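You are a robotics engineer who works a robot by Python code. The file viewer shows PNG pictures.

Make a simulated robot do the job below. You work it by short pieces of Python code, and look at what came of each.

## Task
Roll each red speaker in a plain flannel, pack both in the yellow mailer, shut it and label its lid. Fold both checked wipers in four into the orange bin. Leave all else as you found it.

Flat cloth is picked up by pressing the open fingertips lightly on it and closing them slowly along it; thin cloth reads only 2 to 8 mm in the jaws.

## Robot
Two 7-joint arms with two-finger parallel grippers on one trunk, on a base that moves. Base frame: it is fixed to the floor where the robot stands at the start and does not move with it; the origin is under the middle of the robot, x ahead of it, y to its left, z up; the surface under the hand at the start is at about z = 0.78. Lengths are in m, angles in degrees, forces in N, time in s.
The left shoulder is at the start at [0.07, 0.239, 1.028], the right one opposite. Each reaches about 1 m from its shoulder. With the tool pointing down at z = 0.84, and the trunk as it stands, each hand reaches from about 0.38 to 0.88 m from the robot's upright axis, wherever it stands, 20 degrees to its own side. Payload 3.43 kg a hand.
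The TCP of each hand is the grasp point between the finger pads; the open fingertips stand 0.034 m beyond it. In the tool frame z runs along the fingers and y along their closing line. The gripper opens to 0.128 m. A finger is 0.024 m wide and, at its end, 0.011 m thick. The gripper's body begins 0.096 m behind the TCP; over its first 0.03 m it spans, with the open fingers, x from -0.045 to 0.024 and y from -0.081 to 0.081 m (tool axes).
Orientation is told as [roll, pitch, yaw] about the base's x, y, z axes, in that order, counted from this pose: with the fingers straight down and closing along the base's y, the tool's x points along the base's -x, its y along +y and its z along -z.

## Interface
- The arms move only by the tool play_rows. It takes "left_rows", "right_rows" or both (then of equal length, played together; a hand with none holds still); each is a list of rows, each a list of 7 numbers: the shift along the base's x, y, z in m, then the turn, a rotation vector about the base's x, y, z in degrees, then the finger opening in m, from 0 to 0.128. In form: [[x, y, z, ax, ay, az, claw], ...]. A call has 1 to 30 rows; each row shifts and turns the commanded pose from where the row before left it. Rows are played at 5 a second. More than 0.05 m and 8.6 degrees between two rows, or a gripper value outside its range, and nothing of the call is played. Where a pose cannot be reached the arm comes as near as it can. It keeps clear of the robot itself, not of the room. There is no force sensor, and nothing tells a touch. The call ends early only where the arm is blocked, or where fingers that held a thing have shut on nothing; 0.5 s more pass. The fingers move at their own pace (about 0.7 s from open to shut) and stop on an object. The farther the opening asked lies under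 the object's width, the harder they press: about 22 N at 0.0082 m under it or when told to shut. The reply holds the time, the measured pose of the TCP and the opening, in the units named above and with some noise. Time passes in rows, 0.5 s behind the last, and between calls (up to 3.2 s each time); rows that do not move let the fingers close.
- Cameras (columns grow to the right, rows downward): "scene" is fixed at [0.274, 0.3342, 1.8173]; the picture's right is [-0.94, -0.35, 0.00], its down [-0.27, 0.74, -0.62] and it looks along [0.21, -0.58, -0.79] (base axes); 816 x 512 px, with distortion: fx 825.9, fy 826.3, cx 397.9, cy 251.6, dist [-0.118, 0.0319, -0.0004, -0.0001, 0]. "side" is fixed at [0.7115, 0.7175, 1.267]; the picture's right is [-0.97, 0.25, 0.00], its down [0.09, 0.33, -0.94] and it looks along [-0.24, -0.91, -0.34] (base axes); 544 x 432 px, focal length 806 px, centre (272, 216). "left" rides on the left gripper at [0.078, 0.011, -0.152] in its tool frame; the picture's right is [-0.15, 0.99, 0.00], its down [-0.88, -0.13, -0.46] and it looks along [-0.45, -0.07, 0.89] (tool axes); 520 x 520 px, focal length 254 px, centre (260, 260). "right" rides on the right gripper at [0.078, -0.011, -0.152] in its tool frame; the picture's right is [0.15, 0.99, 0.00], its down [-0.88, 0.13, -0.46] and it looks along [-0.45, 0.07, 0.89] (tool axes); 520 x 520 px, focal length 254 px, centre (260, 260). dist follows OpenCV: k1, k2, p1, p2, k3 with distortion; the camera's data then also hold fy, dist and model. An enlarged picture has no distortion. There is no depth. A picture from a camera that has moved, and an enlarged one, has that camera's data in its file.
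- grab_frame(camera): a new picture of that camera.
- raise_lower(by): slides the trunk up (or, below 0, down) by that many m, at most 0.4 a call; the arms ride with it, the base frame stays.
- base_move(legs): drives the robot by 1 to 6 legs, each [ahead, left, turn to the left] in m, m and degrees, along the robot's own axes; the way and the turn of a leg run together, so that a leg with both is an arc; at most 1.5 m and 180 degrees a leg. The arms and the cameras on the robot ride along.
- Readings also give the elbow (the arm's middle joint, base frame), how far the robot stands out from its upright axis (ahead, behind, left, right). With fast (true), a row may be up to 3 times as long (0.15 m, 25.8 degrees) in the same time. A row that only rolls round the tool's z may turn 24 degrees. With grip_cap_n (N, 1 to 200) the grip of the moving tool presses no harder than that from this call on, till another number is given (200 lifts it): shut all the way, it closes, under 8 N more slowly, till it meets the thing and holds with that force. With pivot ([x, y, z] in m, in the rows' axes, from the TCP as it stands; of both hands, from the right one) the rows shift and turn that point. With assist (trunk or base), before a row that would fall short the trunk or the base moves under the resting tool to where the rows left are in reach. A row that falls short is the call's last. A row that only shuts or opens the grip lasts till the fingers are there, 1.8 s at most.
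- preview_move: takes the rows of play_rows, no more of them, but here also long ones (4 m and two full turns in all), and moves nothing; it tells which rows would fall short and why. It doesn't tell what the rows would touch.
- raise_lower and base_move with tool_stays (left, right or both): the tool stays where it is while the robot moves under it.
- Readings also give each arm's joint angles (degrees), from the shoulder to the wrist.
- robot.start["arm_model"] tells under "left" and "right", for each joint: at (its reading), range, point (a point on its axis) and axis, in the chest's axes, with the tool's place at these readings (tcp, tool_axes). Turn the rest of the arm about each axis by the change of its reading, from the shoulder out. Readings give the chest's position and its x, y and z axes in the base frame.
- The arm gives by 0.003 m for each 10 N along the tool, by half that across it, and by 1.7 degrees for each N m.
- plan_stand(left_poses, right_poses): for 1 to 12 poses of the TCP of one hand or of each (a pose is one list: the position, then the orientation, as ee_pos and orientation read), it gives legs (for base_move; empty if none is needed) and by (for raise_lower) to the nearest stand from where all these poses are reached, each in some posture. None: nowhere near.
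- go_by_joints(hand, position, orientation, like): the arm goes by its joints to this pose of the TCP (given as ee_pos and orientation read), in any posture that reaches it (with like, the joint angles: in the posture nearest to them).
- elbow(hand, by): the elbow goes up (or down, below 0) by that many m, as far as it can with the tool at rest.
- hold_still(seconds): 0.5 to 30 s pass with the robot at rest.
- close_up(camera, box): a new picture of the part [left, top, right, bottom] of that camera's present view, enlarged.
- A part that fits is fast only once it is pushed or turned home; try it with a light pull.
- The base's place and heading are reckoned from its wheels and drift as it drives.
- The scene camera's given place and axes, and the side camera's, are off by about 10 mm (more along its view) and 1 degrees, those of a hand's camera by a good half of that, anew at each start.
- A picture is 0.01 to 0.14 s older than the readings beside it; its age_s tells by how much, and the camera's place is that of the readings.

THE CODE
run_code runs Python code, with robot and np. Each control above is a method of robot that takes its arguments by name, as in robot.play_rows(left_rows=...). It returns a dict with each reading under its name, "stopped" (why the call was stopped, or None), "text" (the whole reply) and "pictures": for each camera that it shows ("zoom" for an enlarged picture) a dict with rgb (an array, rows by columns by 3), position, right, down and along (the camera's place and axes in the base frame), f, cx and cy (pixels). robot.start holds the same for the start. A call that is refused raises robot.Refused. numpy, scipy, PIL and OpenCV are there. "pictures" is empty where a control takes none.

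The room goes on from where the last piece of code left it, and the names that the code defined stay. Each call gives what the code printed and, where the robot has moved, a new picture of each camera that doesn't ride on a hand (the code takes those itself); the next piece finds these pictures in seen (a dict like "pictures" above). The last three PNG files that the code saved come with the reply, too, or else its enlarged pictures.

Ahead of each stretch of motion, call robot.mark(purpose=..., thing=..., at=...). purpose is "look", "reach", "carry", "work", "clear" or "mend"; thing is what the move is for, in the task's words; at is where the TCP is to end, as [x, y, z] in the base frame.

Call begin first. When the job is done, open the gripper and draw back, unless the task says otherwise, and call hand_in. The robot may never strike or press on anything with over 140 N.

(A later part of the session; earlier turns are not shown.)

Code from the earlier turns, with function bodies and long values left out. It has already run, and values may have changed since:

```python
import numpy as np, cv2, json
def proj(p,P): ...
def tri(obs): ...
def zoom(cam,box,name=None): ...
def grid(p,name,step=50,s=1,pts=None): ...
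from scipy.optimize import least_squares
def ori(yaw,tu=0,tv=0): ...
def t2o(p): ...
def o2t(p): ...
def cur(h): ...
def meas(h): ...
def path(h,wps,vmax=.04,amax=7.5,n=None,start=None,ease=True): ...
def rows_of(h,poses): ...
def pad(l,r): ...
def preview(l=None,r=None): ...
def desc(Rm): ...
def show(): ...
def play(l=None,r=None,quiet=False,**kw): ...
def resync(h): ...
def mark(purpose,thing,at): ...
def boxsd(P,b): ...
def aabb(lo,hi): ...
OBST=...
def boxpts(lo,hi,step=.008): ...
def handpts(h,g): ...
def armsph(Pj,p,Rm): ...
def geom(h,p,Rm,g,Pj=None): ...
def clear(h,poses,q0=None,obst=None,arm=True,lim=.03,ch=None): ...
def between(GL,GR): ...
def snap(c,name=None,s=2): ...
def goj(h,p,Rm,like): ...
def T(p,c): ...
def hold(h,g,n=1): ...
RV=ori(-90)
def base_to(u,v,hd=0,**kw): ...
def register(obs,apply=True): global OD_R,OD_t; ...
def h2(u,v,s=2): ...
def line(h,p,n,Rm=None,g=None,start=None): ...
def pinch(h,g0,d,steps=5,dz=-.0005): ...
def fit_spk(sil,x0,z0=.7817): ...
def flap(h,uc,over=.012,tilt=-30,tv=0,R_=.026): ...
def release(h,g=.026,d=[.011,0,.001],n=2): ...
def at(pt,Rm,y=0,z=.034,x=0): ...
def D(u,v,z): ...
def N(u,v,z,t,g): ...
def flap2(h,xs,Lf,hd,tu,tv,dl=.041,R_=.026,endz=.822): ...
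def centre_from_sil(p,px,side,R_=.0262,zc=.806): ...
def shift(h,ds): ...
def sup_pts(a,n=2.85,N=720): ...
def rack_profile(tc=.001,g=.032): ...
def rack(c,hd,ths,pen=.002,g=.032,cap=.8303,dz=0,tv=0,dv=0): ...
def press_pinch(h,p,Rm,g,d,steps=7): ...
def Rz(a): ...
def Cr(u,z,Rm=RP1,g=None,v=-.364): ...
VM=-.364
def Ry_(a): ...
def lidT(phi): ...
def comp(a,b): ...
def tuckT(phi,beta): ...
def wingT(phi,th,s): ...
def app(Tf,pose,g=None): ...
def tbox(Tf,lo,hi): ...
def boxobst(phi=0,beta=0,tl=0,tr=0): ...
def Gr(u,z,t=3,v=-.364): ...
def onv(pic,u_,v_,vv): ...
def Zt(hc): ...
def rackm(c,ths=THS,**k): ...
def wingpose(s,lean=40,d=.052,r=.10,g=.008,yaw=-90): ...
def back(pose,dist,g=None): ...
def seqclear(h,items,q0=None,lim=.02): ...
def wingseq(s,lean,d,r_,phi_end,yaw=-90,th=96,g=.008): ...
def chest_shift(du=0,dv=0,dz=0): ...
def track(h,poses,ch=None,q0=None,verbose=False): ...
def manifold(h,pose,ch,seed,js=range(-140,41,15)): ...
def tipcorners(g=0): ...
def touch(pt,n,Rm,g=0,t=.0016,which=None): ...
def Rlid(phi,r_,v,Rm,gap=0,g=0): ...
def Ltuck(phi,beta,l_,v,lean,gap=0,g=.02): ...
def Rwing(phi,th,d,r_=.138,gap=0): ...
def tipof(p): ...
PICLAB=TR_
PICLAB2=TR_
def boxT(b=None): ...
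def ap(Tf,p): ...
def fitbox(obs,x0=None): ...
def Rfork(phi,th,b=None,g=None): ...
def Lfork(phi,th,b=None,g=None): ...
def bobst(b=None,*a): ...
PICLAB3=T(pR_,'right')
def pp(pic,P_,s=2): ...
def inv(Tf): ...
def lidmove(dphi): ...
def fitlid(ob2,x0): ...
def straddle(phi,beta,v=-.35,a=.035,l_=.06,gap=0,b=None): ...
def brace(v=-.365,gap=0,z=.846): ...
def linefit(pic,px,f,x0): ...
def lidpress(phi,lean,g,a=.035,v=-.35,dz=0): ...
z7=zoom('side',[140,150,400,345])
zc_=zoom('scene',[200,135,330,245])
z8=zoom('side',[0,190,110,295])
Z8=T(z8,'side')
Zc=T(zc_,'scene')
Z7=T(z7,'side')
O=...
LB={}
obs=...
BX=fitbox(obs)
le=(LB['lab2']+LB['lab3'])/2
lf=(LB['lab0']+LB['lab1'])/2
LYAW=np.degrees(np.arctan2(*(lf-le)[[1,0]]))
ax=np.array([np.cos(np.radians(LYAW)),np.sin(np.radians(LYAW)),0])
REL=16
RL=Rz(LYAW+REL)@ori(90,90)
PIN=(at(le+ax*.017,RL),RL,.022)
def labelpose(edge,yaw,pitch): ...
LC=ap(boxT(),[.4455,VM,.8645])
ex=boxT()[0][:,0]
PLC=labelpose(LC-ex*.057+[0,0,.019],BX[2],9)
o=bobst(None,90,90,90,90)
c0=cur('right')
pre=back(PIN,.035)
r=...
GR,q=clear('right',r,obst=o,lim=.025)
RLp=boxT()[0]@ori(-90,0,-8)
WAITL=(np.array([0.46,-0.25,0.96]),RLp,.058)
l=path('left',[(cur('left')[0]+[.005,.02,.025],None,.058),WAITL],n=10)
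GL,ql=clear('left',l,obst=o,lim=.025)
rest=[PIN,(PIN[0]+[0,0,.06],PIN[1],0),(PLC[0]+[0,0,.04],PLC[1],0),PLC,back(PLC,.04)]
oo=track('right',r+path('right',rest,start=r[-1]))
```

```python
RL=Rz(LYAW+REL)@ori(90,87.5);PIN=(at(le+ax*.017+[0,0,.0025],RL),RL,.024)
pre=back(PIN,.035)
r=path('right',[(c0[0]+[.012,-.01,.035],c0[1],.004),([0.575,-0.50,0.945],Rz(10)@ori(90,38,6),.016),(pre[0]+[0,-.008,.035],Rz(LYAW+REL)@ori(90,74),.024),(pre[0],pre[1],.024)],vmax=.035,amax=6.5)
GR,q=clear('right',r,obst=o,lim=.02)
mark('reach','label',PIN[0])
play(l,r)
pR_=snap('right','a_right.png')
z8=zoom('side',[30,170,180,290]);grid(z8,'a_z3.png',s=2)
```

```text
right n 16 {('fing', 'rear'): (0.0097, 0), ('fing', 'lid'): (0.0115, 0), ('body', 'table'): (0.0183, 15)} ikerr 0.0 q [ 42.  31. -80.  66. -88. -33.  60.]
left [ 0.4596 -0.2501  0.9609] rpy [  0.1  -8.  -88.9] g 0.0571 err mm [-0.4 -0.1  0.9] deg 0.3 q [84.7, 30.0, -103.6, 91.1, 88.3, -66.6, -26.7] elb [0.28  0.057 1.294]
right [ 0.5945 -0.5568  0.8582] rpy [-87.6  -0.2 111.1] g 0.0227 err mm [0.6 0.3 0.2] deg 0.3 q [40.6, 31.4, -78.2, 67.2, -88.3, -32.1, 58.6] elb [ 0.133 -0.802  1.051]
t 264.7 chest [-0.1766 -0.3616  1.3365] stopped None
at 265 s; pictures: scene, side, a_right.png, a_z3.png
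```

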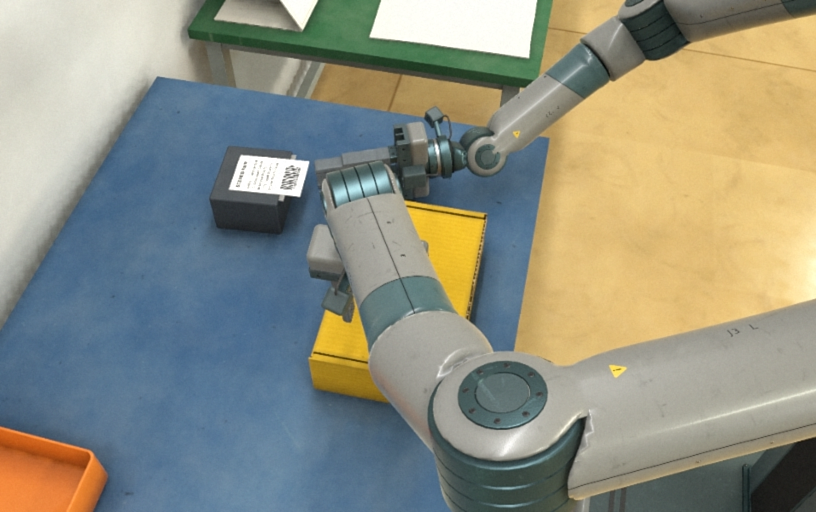

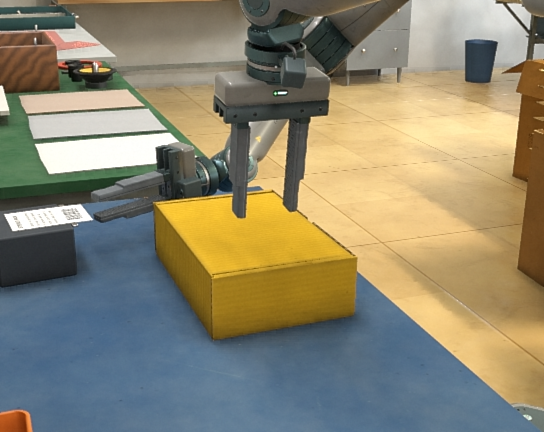

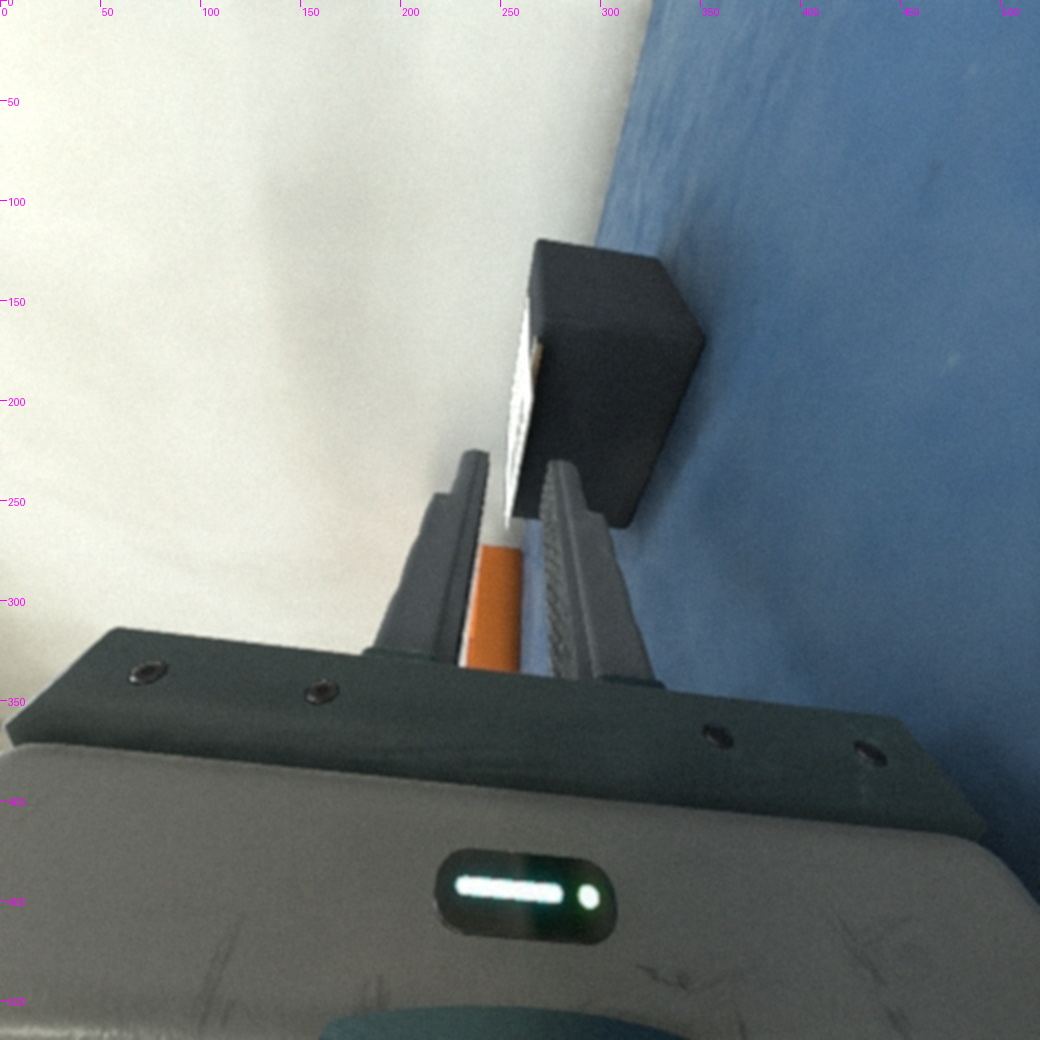

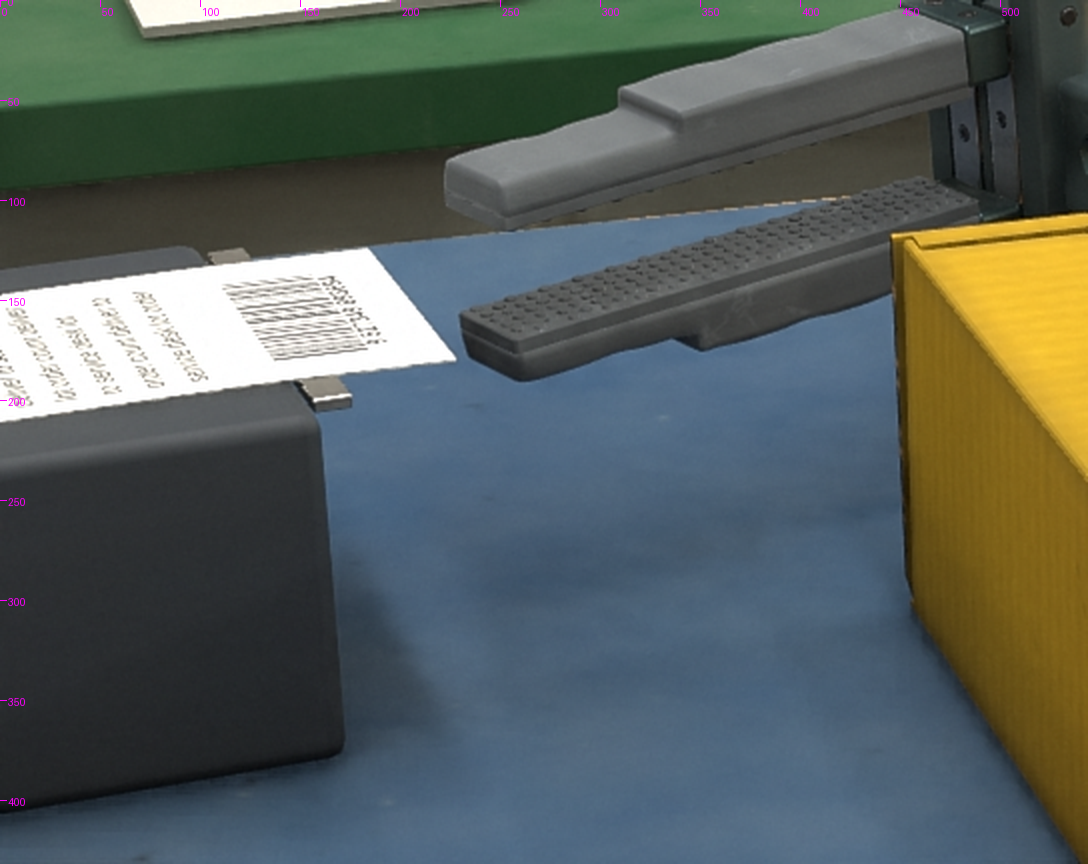

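```python
zr=zoom('right',[215,135,345,275]);grid(zr,'a_z.png',s=2);ZR_=T(zr,'right')
for k in ('lab0','lab1','lab2','lab3','lipR'):
    print(k,[pp(ZR_,[*LB[k][:2],zz]) for zz in (.850,.853,.856)])
```

```text
lab0 [[440.0, 89.0], [420.0, 86.0], [401.0, 83.0]]
lab1 [[366.0, 529.0], [349.0, 526.0], [333.0, 524.0]]
lab2 [[468.0, 484.0], [440.0, 480.0], [412.0, 476.0]]
lab3 [[363.0, 991.0], [340.0, 989.0], [318.0, 986.0]]
lipR [[471.0, 313.0], [444.0, 309.0], [418.0, 305.0]]
at 265 s; pictures: a_z.png
```

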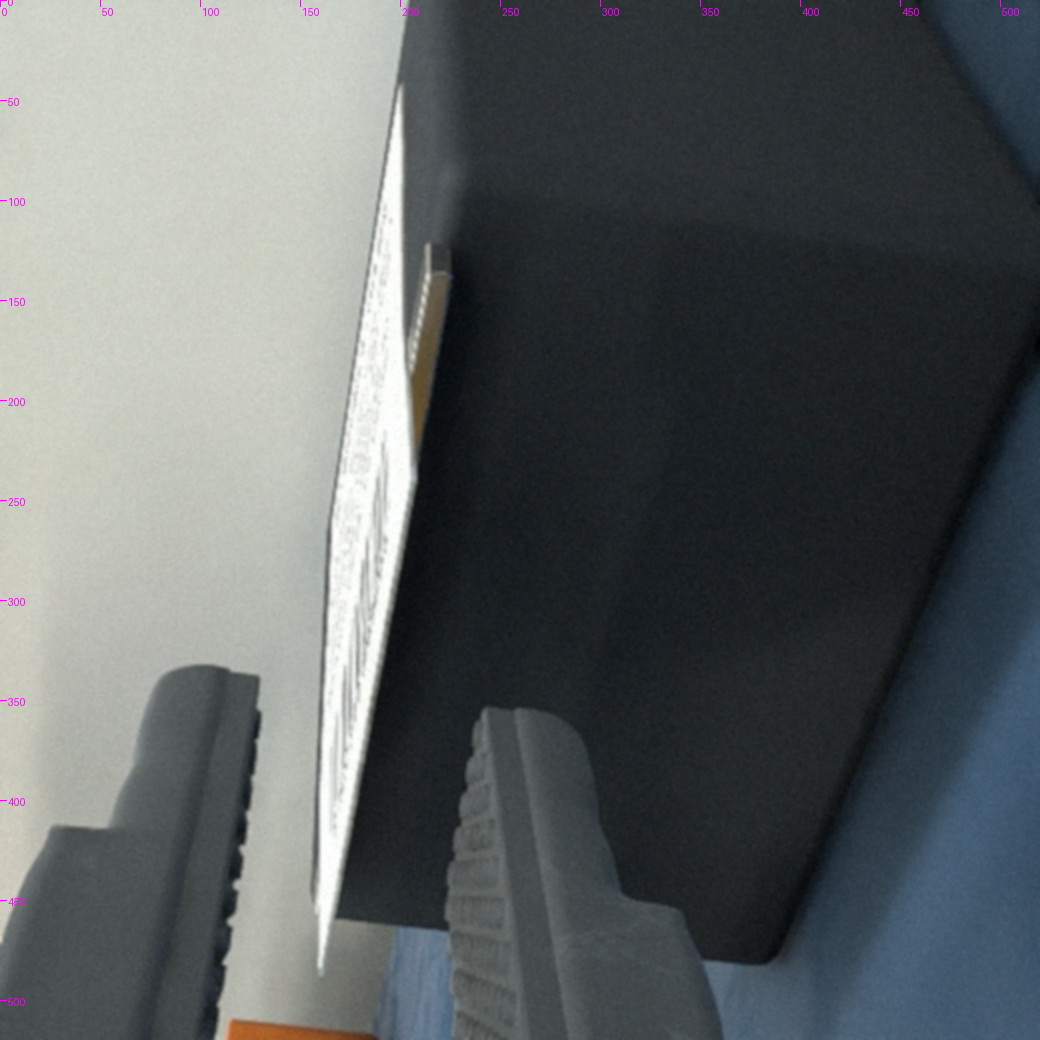

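```python
le[2]=.8557;PIN=(at(le+ax*.017+[0,0,.0015],RL),RL,.022)
mark('reach','label',PIN[0])
r=line('right',PIN[0],4,RL,.022)+[(PIN[0],RL,.011),(PIN[0],RL,0.0)]
play(None,r)
pR0=snap('right')
r=[(PIN[0]+ax*f+[0,0,z_],Rz(LYAW+REL)@ori(90,87.5-t_),0.0) for f,z_,t_ in ((0,.004,.5),(.0005,.012,2),(.002,.024,4),(.003,.038,5),(.003,.05,5))]
mark('carry','label',r[-1][0])
play(None,r)
pR_=snap('right','a_right.png')
z8=zoom('side',[0,140,180,290]);grid(z8,'a_z3.png',s=2)
```

```text
left [ 0.4597 -0.2499  0.9608] rpy [  0.1  -8.  -88.9] g 0.0571 err mm [-0.3  0.1  0.8] deg 0.3 q [84.7, 30.0, -103.6, 91.1, 88.3, -66.6, -26.7] elb [0.28  0.057 1.294]
right [ 0.6274 -0.5438  0.8591] rpy [-87.6  -0.3 111.1] g 0.0003 err mm [0.8 0.6 0.4] deg 0.3 q [43.6, 27.1, -79.4, 59.6, -91.6, -31.1, 64.3] elb [ 0.158 -0.773  1.054]
t 266.7 chest [-0.1761 -0.3614  1.3365] stopped None
left [ 0.4595 -0.2502  0.9608] rpy [  0.1  -8.  -88.9] g 0.0571 err mm [-0.5 -0.2  0.8] deg 0.3 q [84.7, 30.0, -103.6, 91.1, 88.3, -66.6, -26.7] elb [0.28  0.057 1.294]
right [ 0.6296 -0.5438  0.9089] rpy [-82.4   0.  111.4] g 0.0003 err mm [0.  0.4 0.2] deg 0.2 q [45.3, 32.4, -75.0, 73.0, -65.0, -22.7, 36.2] elb [ 0.154 -0.809  1.076]
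t 268.2 chest [-0.1765 -0.3616  1.3365] stopped None
at 268 s; pictures: scene, side, a_right.png, a_z3.png
```

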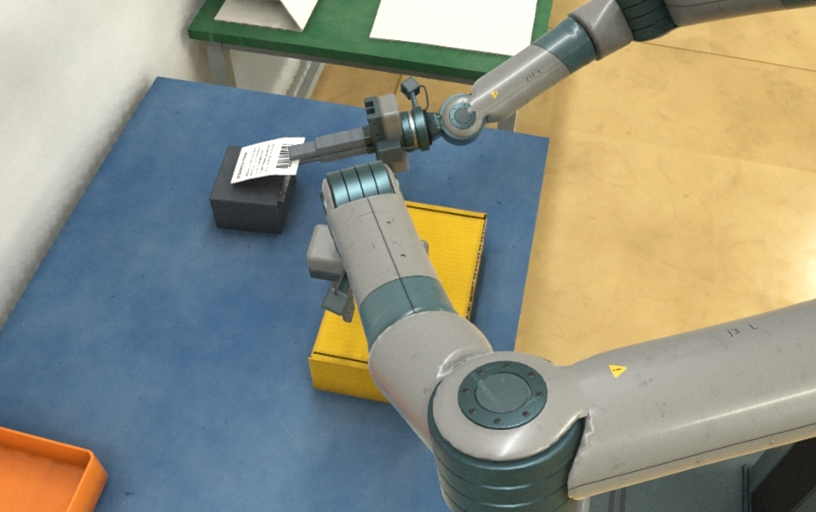

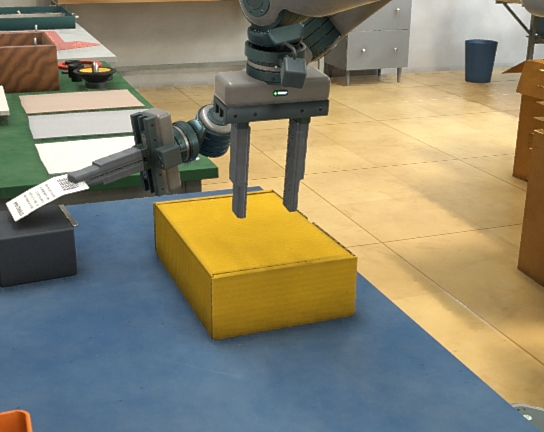

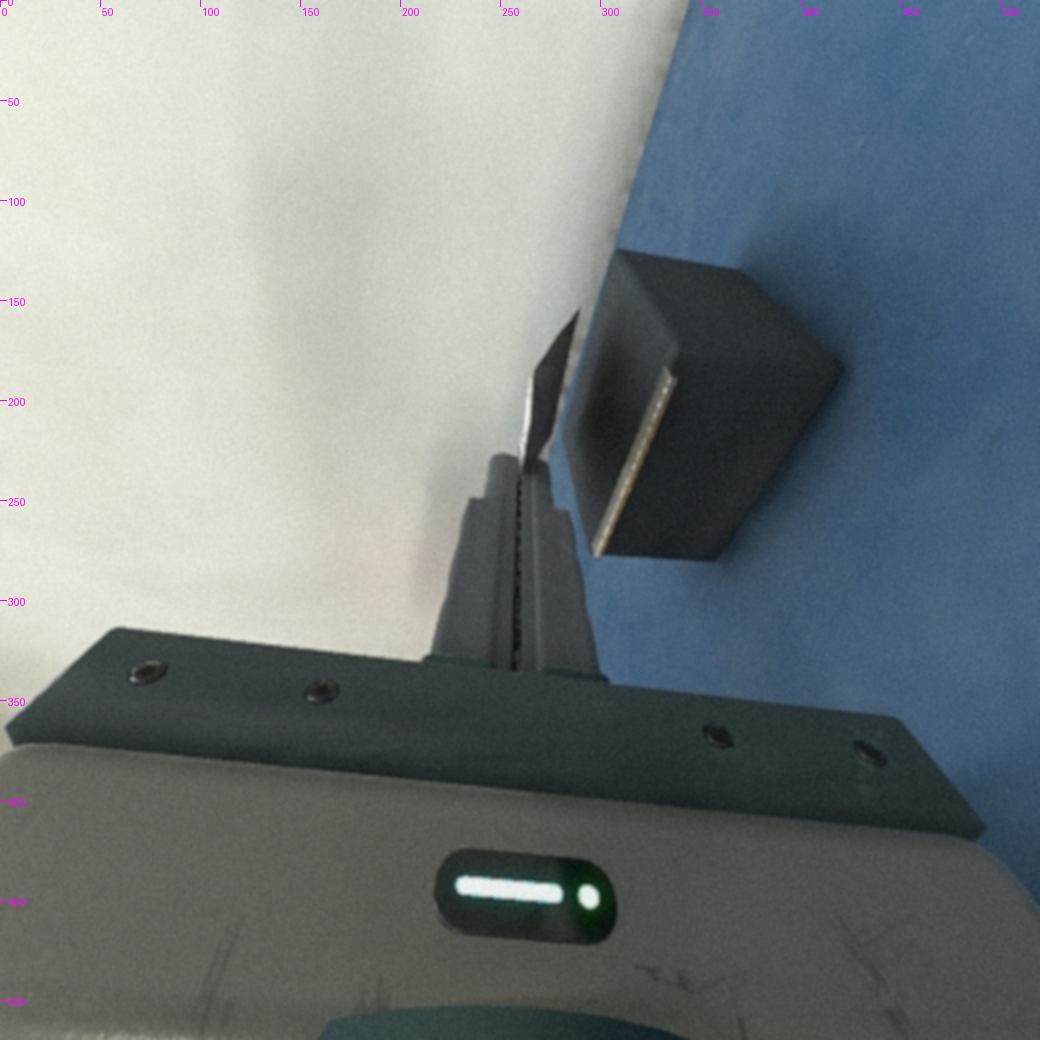

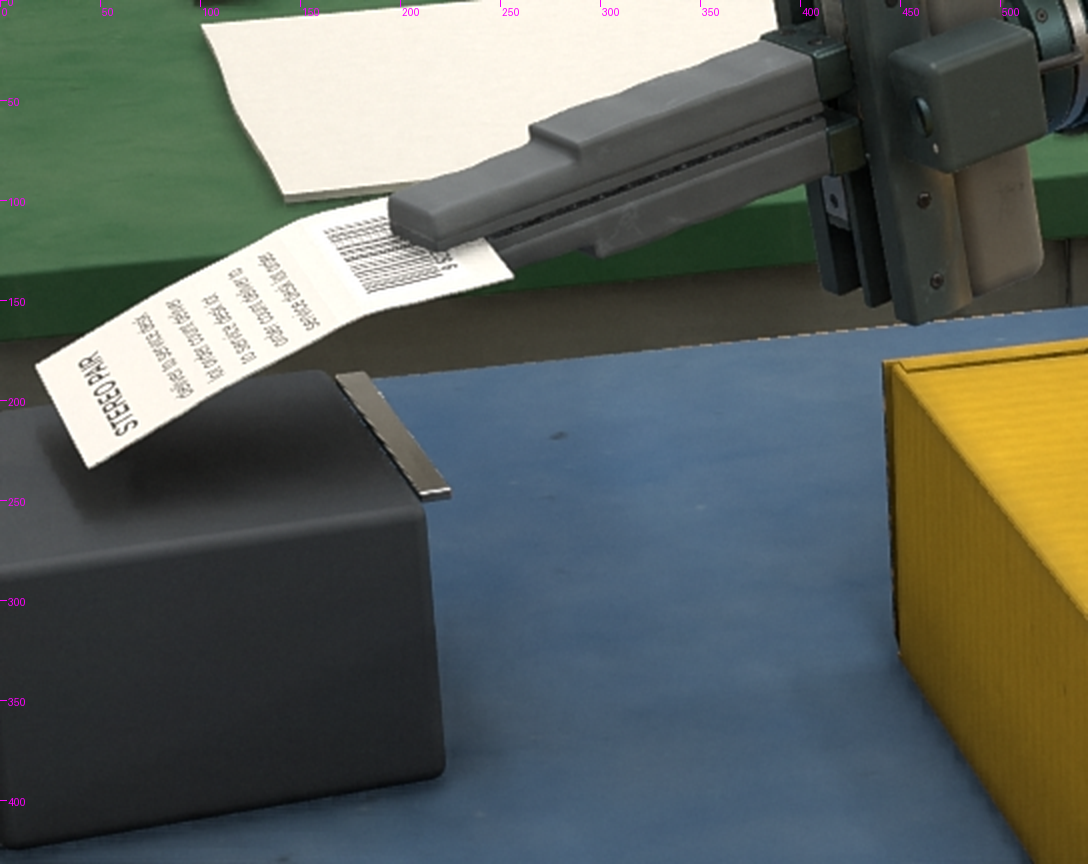

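```python
Z8=T(z8,'side');TR_=T(pR_,'right')
pm,Rmm,_=meas('right')
def labpts(x,pose):
    "x: depth, side offset, yaw, tab length, droop"
    p,Rm=pose[:2];n=-Rm[:,1] if Rm[2,1]<0 else Rm[:,1];zt=Rm[:,2];s_=np.cross(n,zt)
    a=np.radians(x[2]);e=zt*np.cos(a)+s_*np.sin(a);w=np.cross(n,e);tip=p+zt*.034
    E=tip-e*x[0]+w*x[1];H=E+e*x[3];d=np.radians(x[4]);F=H+(e*np.cos(d)-n*np.sin(d))*(.115-x[3])
    return dict(E=E,H=H,F=F,w=w,e=e,n=n)
def res(x):
    q=labpts(x,(pm,Rmm));w=q['w']*.038
    return np.concatenate([np.array(proj(p,P_)).ravel()*2-[a,b] for p,P_,a,b in [(Z8,q['E']+w,514,276),(Z8,q['H']+w,365,315),(Z8,q['F']+w,89,468),(Z8,q['F']-w,35,366),(Z8,q['H']-w,302,220),(TR_,q['F']-w,580,307),(TR_,q['H']-w,535,372)]])
s=least_squares(res,[.017,0,-16,.035,16],x_scale=[.01,.01,5,.01,5]);XL=s.x;print(s.x.round(4),s.fun.round(0));print({k:v.round(4) for k,v in labpts(XL,(pm,Rmm)).items()})
```

```text
[  0.0161   0.0048 -16.0476   0.0384  18.1985] [-0. -7. -3. -9. -4.  0.  1. -1. -3. -7.  3. 10. -3.  8.]
{'E': array([ 0.6446, -0.5282,  0.9063]), 'H': array([ 0.6825, -0.5247,  0.9014]), 'F': array([ 0.7514, -0.5194,  0.8684]), 'w': array([-0.0948,  0.9948, -0.0366]), 'e': array([ 0.9878,  0.0895, -0.1271]), 'n': array([0.1232, 0.0482, 0.9912])}
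at 268 s; pictures: none, as the robot has not moved
```

```python
q_=labpts(XL,(pm,Rmm));RLab=np.c_[q_['e'],q_['w'],q_['n']]
tool_in_lab=(RLab.T@(pm-q_['H']),RLab.T@Rmm)
def labtool(H,rho,yaw=None,g=0.0):
    A_=Rz(BX[2] if yaw is None else yaw)@Ry_(rho);return (H+A_@tool_in_lab[0],A_@tool_in_lab[1],g)
LC=ap(boxT(),[.4455,VM,.8655]);Ft=LC+ex*.0575
def Hof(alpha,lift=0): a=np.radians(alpha);return Ft+(-ex*np.cos(a)+np.array([0,0,np.sin(a)]))*.0766+[0,0,lift]
w1=labtool(q_['H']+[-.04,.015,.03],9,5);w2=labtool(Hof(30,.025)+[.03,-.03,0],12);w3=labtool(Hof(30,.012),12)
r=path('right',[w1,w2,w3],vmax=.035)
lay=[labtool(Hof(a),rho) for a,rho in ((30,13),(25,17),(19,21),(13,26),(7,30),(2.5,33),(1.2,34))]
r+=lay
o=bobst(None,90,90,90,90);o['disp']=(np.array([.729,-.522,.816]),np.array([.058,.055,.038]),Rz(LYAW))
GR,q=clear('right',r,obst=o,lim=.02);GL,_=clear('left',[cur('left')],obst={'t':OBST['table']});between(GL,GR)
print('lowest finger corner',(tipcorners()@r[-1][1].T+r[-1][0])[:,2].min().round(4),len(r))
x=preview(None,r)
if x['text'].startswith('every'):
    mark('carry','label',r[-1][0])
    play(None,r)
    z7=zoom('side',[170,150,340,285]);grid(z7,'a_z2.png',s=2)
    pL=snap('left','a_left.png')
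```

```text
right n 18 {('fing', 'lid'): (0.003, 17)} ikerr 0.0 q [ 42.  29. -87. 117. -11. -69.  -3.]
left n 1 {} ikerr 0.0 q [  84.   30. -104.   90.   89.  -67.  -27.]
hand to hand (0.0929, 10, 'fing', 'fing')
lowest finger corner 0.8686 18
every row is in reach
left [ 0.4596 -0.2497  0.9609] rpy [  0.1  -8.  -88.9] g 0.0571 err mm [-0.4  0.3  0.9] deg 0.3 q [84.7, 30.0, -103.6, 91.0, 88.4, -66.6, -26.8] elb [0.279 0.056 1.294]
right [ 0.381  -0.3815  0.8988] rpy [-56.9  -8.7 104.7] g 0.0003 err mm [0.4 0.3 1. ] deg 0.2 q [41.7, 28.9, -86.4, 117.2, -11.4, -69.8, -4.4] elb [ 0.141 -0.784  1.046]
t 272.7 chest [-0.1769 -0.361   1.3365] stopped None
at 273 s; pictures: scene, side, a_z2.png, a_left.png
```

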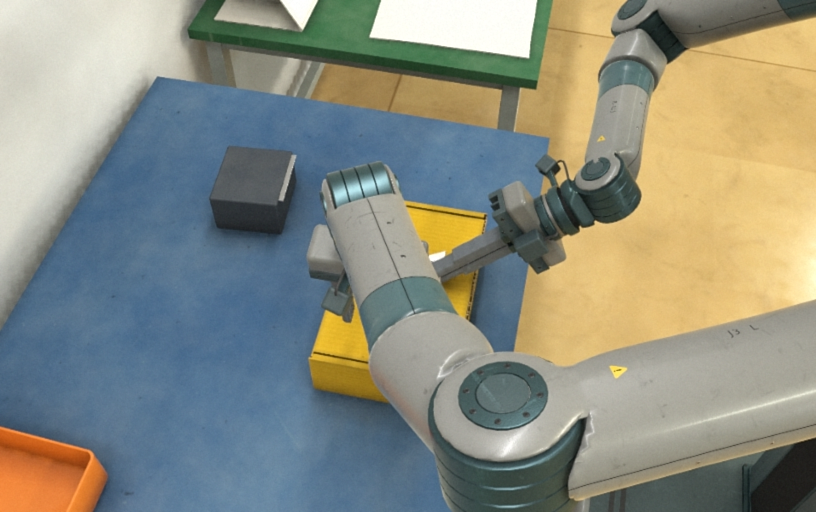

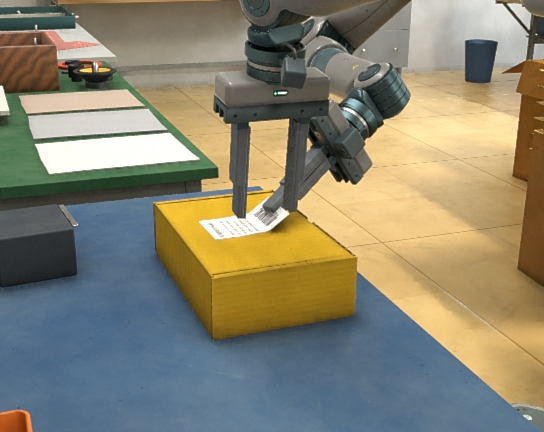

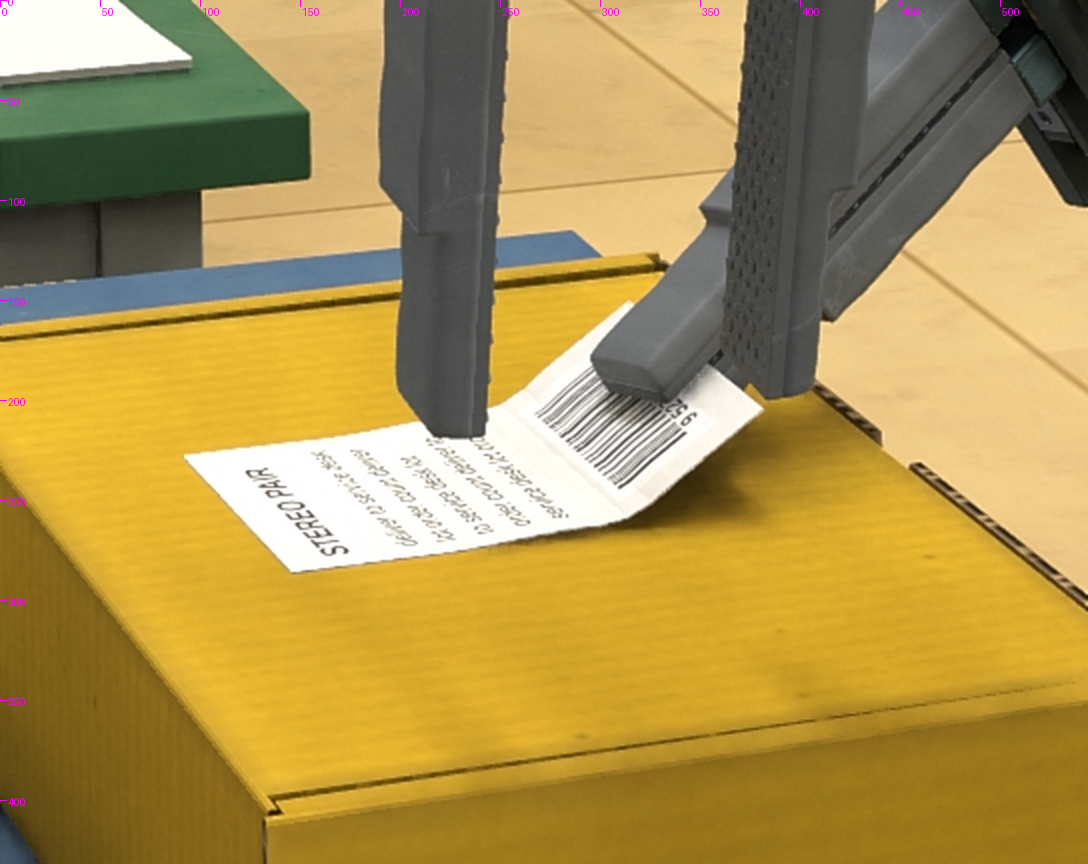

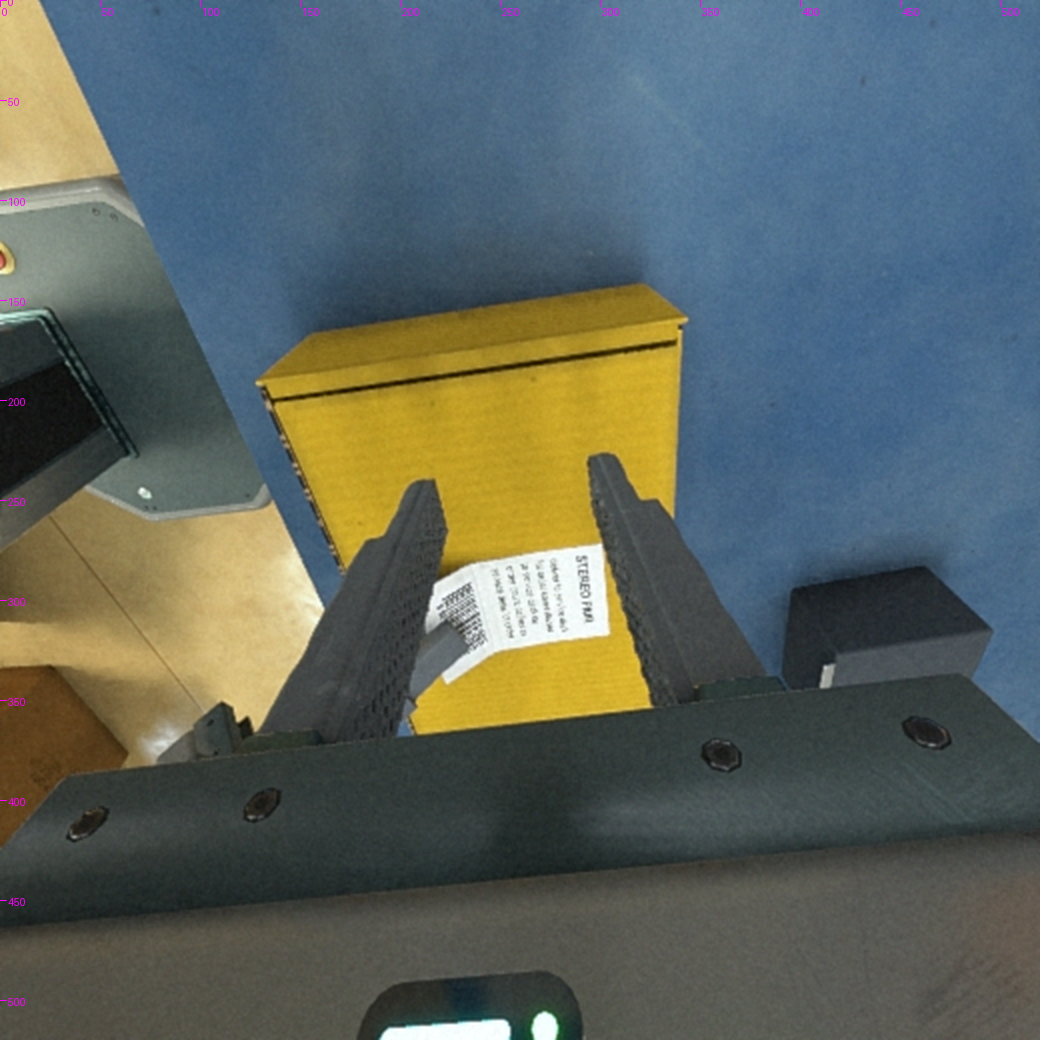

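```python
TL_=T(pL,'left');Z7=T(z7,'side')
FL_=tri([(TL_,602/2,544/2),(Z7,292/2,573/2)])[0];FR_=tri([(TL_,609/2,634/2),(Z7,184/2,456/2)])[0];print(FL_.round(4),FR_.round(4))
Fm=(FL_+FR_)/2;RB=boxT()[0]@RV
def lp(s_,g,z_,dv=0): return (np.array([*(Fm-ex*s_)[:2],z_+.034])+boxT()[0][:,1]*dv,RB,g)
P1=lp(.027,.02,.8625)
l=path('left',[lp(.027,.02,.895),lp(.027,.02,.872)],vmax=.035)+[lp(.027,.02,.865),P1,P1]
mark('work','label',P1[0])
GL,_=clear('left',l,obst={'t':OBST['table']});GR,_=clear('right',[cur('right')],obst={'t':OBST['table']});between(GL,GR)
play(l,None)
Rc=cur('right');up=-Rc[1][:,1] if Rc[1][2,1]<0 else Rc[1][:,1]
r=[(Rc[0]+up*.003,Rc[1],.008),(Rc[0]+up*.006,Rc[1],.014)]
r+=[(Rc[0]+up*.006-Rc[1][:,2]*d,Rc[1],.014) for d in (.008,.022,.045,.065)]
mark('clear','label',r[-1][0])
play(None,r)
z7=zoom('side',[170,150,340,285]);grid(z7,'a_z2.png',s=2)
pL=snap('left','a_left.png')
```

```text
[ 0.4982 -0.3321  0.8648] [ 0.5003 -0.4081  0.8643]
left n 9 {} ikerr 0.0 q [  80.    8. -107.   71.   86.  -70.  -23.]
right n 1 {} ikerr 0.0 q [ 42.  29. -86. 117. -11. -69.  -4.]
hand to hand (0.0306, 8, 'fing', 'fing')
left [ 0.4723 -0.3705  0.9   ] rpy [  0.    0.1 -88.9] g 0.0197 err mm [0.1 0.3 3.5] deg 0.3 q [80.5, 9.0, -106.8, 72.5, 85.9, -69.8, -22.2] elb [ 0.313 -0.094  1.257]
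right [ 0.381  -0.3819  0.8969] rpy [-56.9  -8.8 104.8] g 0.0004 err mm [ 0.3 -0.1 -0.9] deg 0.2 q [41.6, 28.9, -86.4, 116.9, -11.5, -69.4, -4.3] elb [ 0.141 -0.785  1.046]
t 274.6 chest [-0.1771 -0.3614  1.3369] stopped None
left [ 0.472  -0.3708  0.8992] rpy [  0.    0.1 -88.9] g 0.0197 err mm [-0.3  0.   2.7] deg 0.3 q [80.4, 9.0, -106.8, 72.4, 85.8, -69.8, -22.2] elb [ 0.313 -0.094  1.256]
right [ 0.3327 -0.4003  0.9372] rpy [-56.8  -8.9 104.7] g 0.0144 err mm [ 0.1  0.6 -0.5] deg 0.2 q [40.3, 32.1, -86.1, 128.8, -11.8, -77.8, -6.3] elb [ 0.127 -0.807  1.049]
t 277.1 chest [-0.1779 -0.3618  1.3368] stopped None
at 277 s; pictures: scene, side, a_z2.png, a_left.png
```

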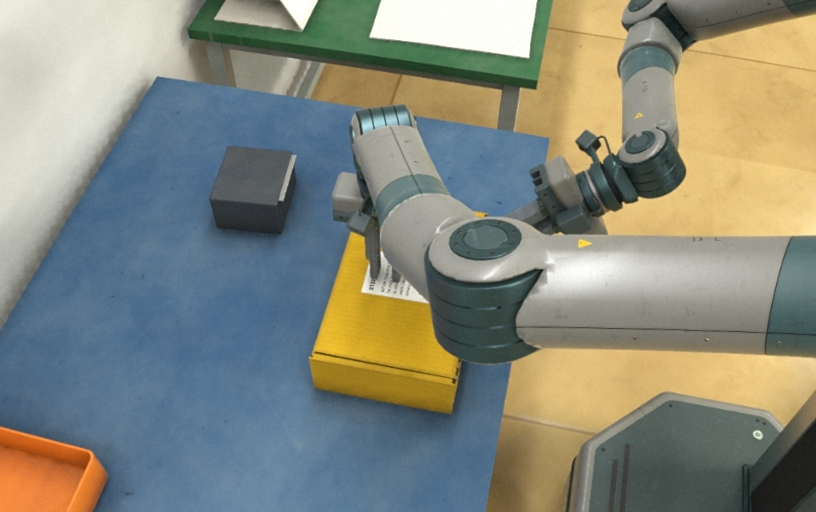

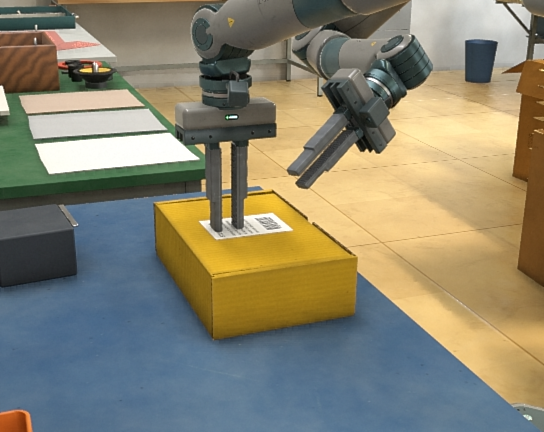

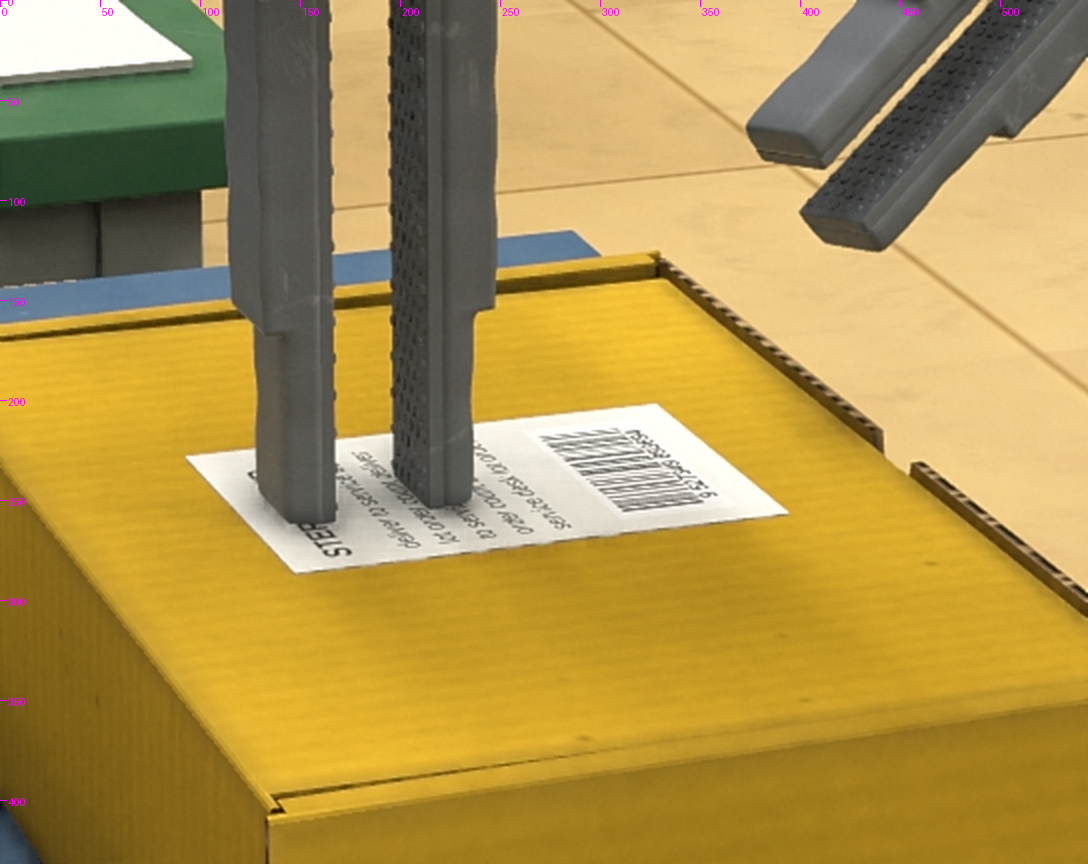

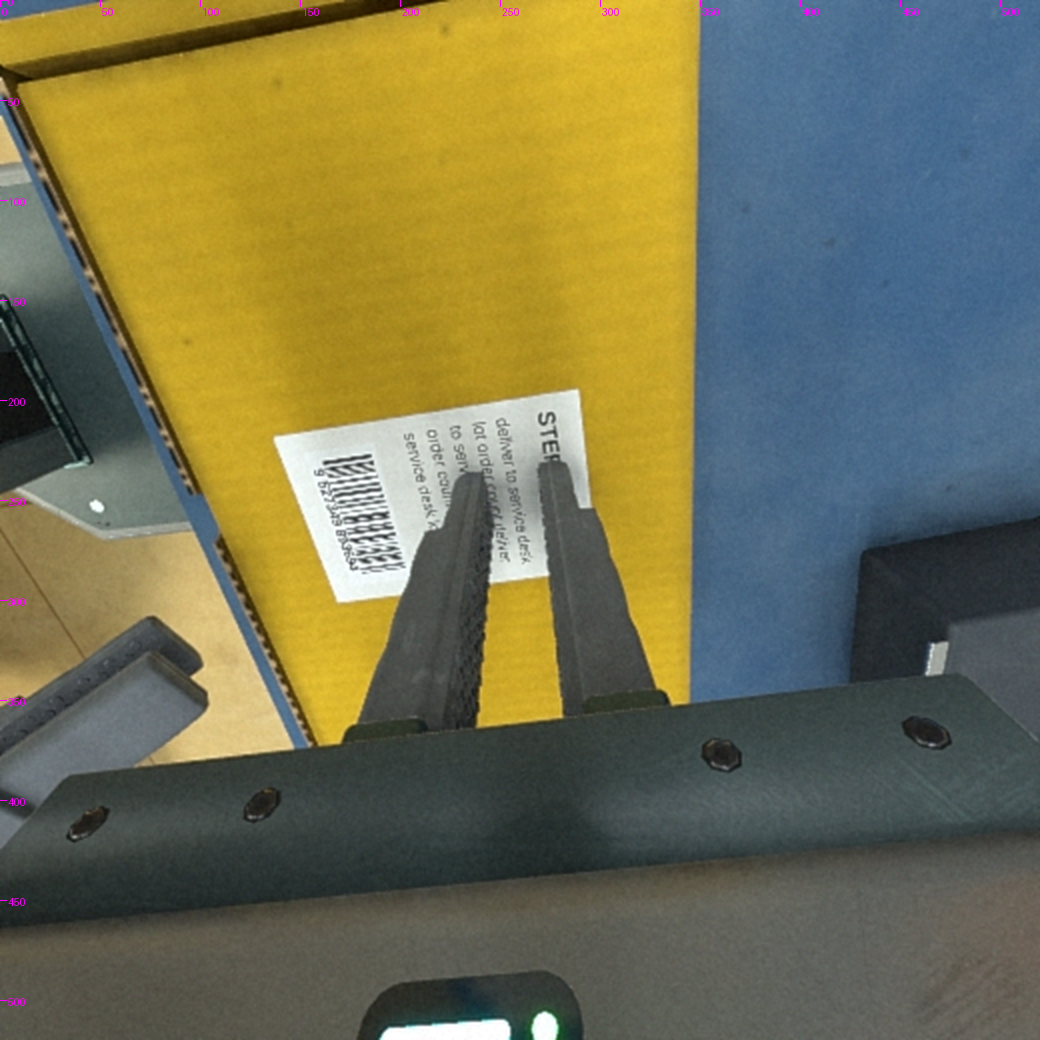

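```python
RB=boxT()[0]@ori(-90,-1.2)
def lp(s_,g,z_): return (at([*(Fm-ex*s_)[:2],z_],RB),RB,g)
RVR=ori(90)
l=[lp(.029,.02,.869),lp(.04,.02,.871),lp(.0435,.02,.866),lp(.0435,.02,.8612),lp(.0435,.02,.8612),lp(.0435,.02,.8612)]
l2=[lp(.048,.02,.869),lp(.072,.02,.873),lp(.088,.02,.868),lp(.09,.02,.8625),lp(.09,.02,.8595),lp(.09,.02,.8595),lp(.09,.02,.8595)]
r=path('right',[([0.345,-0.47,0.975],ori(96,30),.03),([0.386,-0.52,1.02],RVR,.043)],n=13)
GL,_=clear('left',l+l2,obst={'t':OBST['table']});GR,_=clear('right',r,obst=o);between(GL,GR)
mark('work','label',l2[-1][0])
play(l+l2,r)
z7=zoom('side',[170,150,340,285]);grid(z7,'a_z2.png',s=2)
```

```text
left n 13 {} ikerr 0.0 q [  80.   11. -108.   84.   83.  -69.  -12.]
right n 13 {} ikerr 0.0 q [  62.   31.  -63.  107.   69. -107.  -24.]
hand to hand (0.0434, 9, 'arm', 'body')
left [ 0.4098 -0.3722  0.8976] rpy [ -0.6   0.  -88.9] g 0.0203 err mm [-0.1 -0.1  4.1] deg 0.6 q [81.3, 11.9, -109.1, 86.1, 82.8, -68.8, -10.9] elb [ 0.312 -0.073  1.262]
right [ 0.3861 -0.5197  1.02  ] rpy [ 0.  -0.3 90.1] g 0.0421 err mm [0.1 0.3 0. ] deg 0.3 q [67.7, 33.4, -71.5, 107.5, 73.7, -100.4, -21.5] elb [ 0.23  -0.818  1.205]
t 280.5 chest [-0.177  -0.362   1.3367] stopped None
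at 280 s; pictures: scene, side, a_z2.png
```

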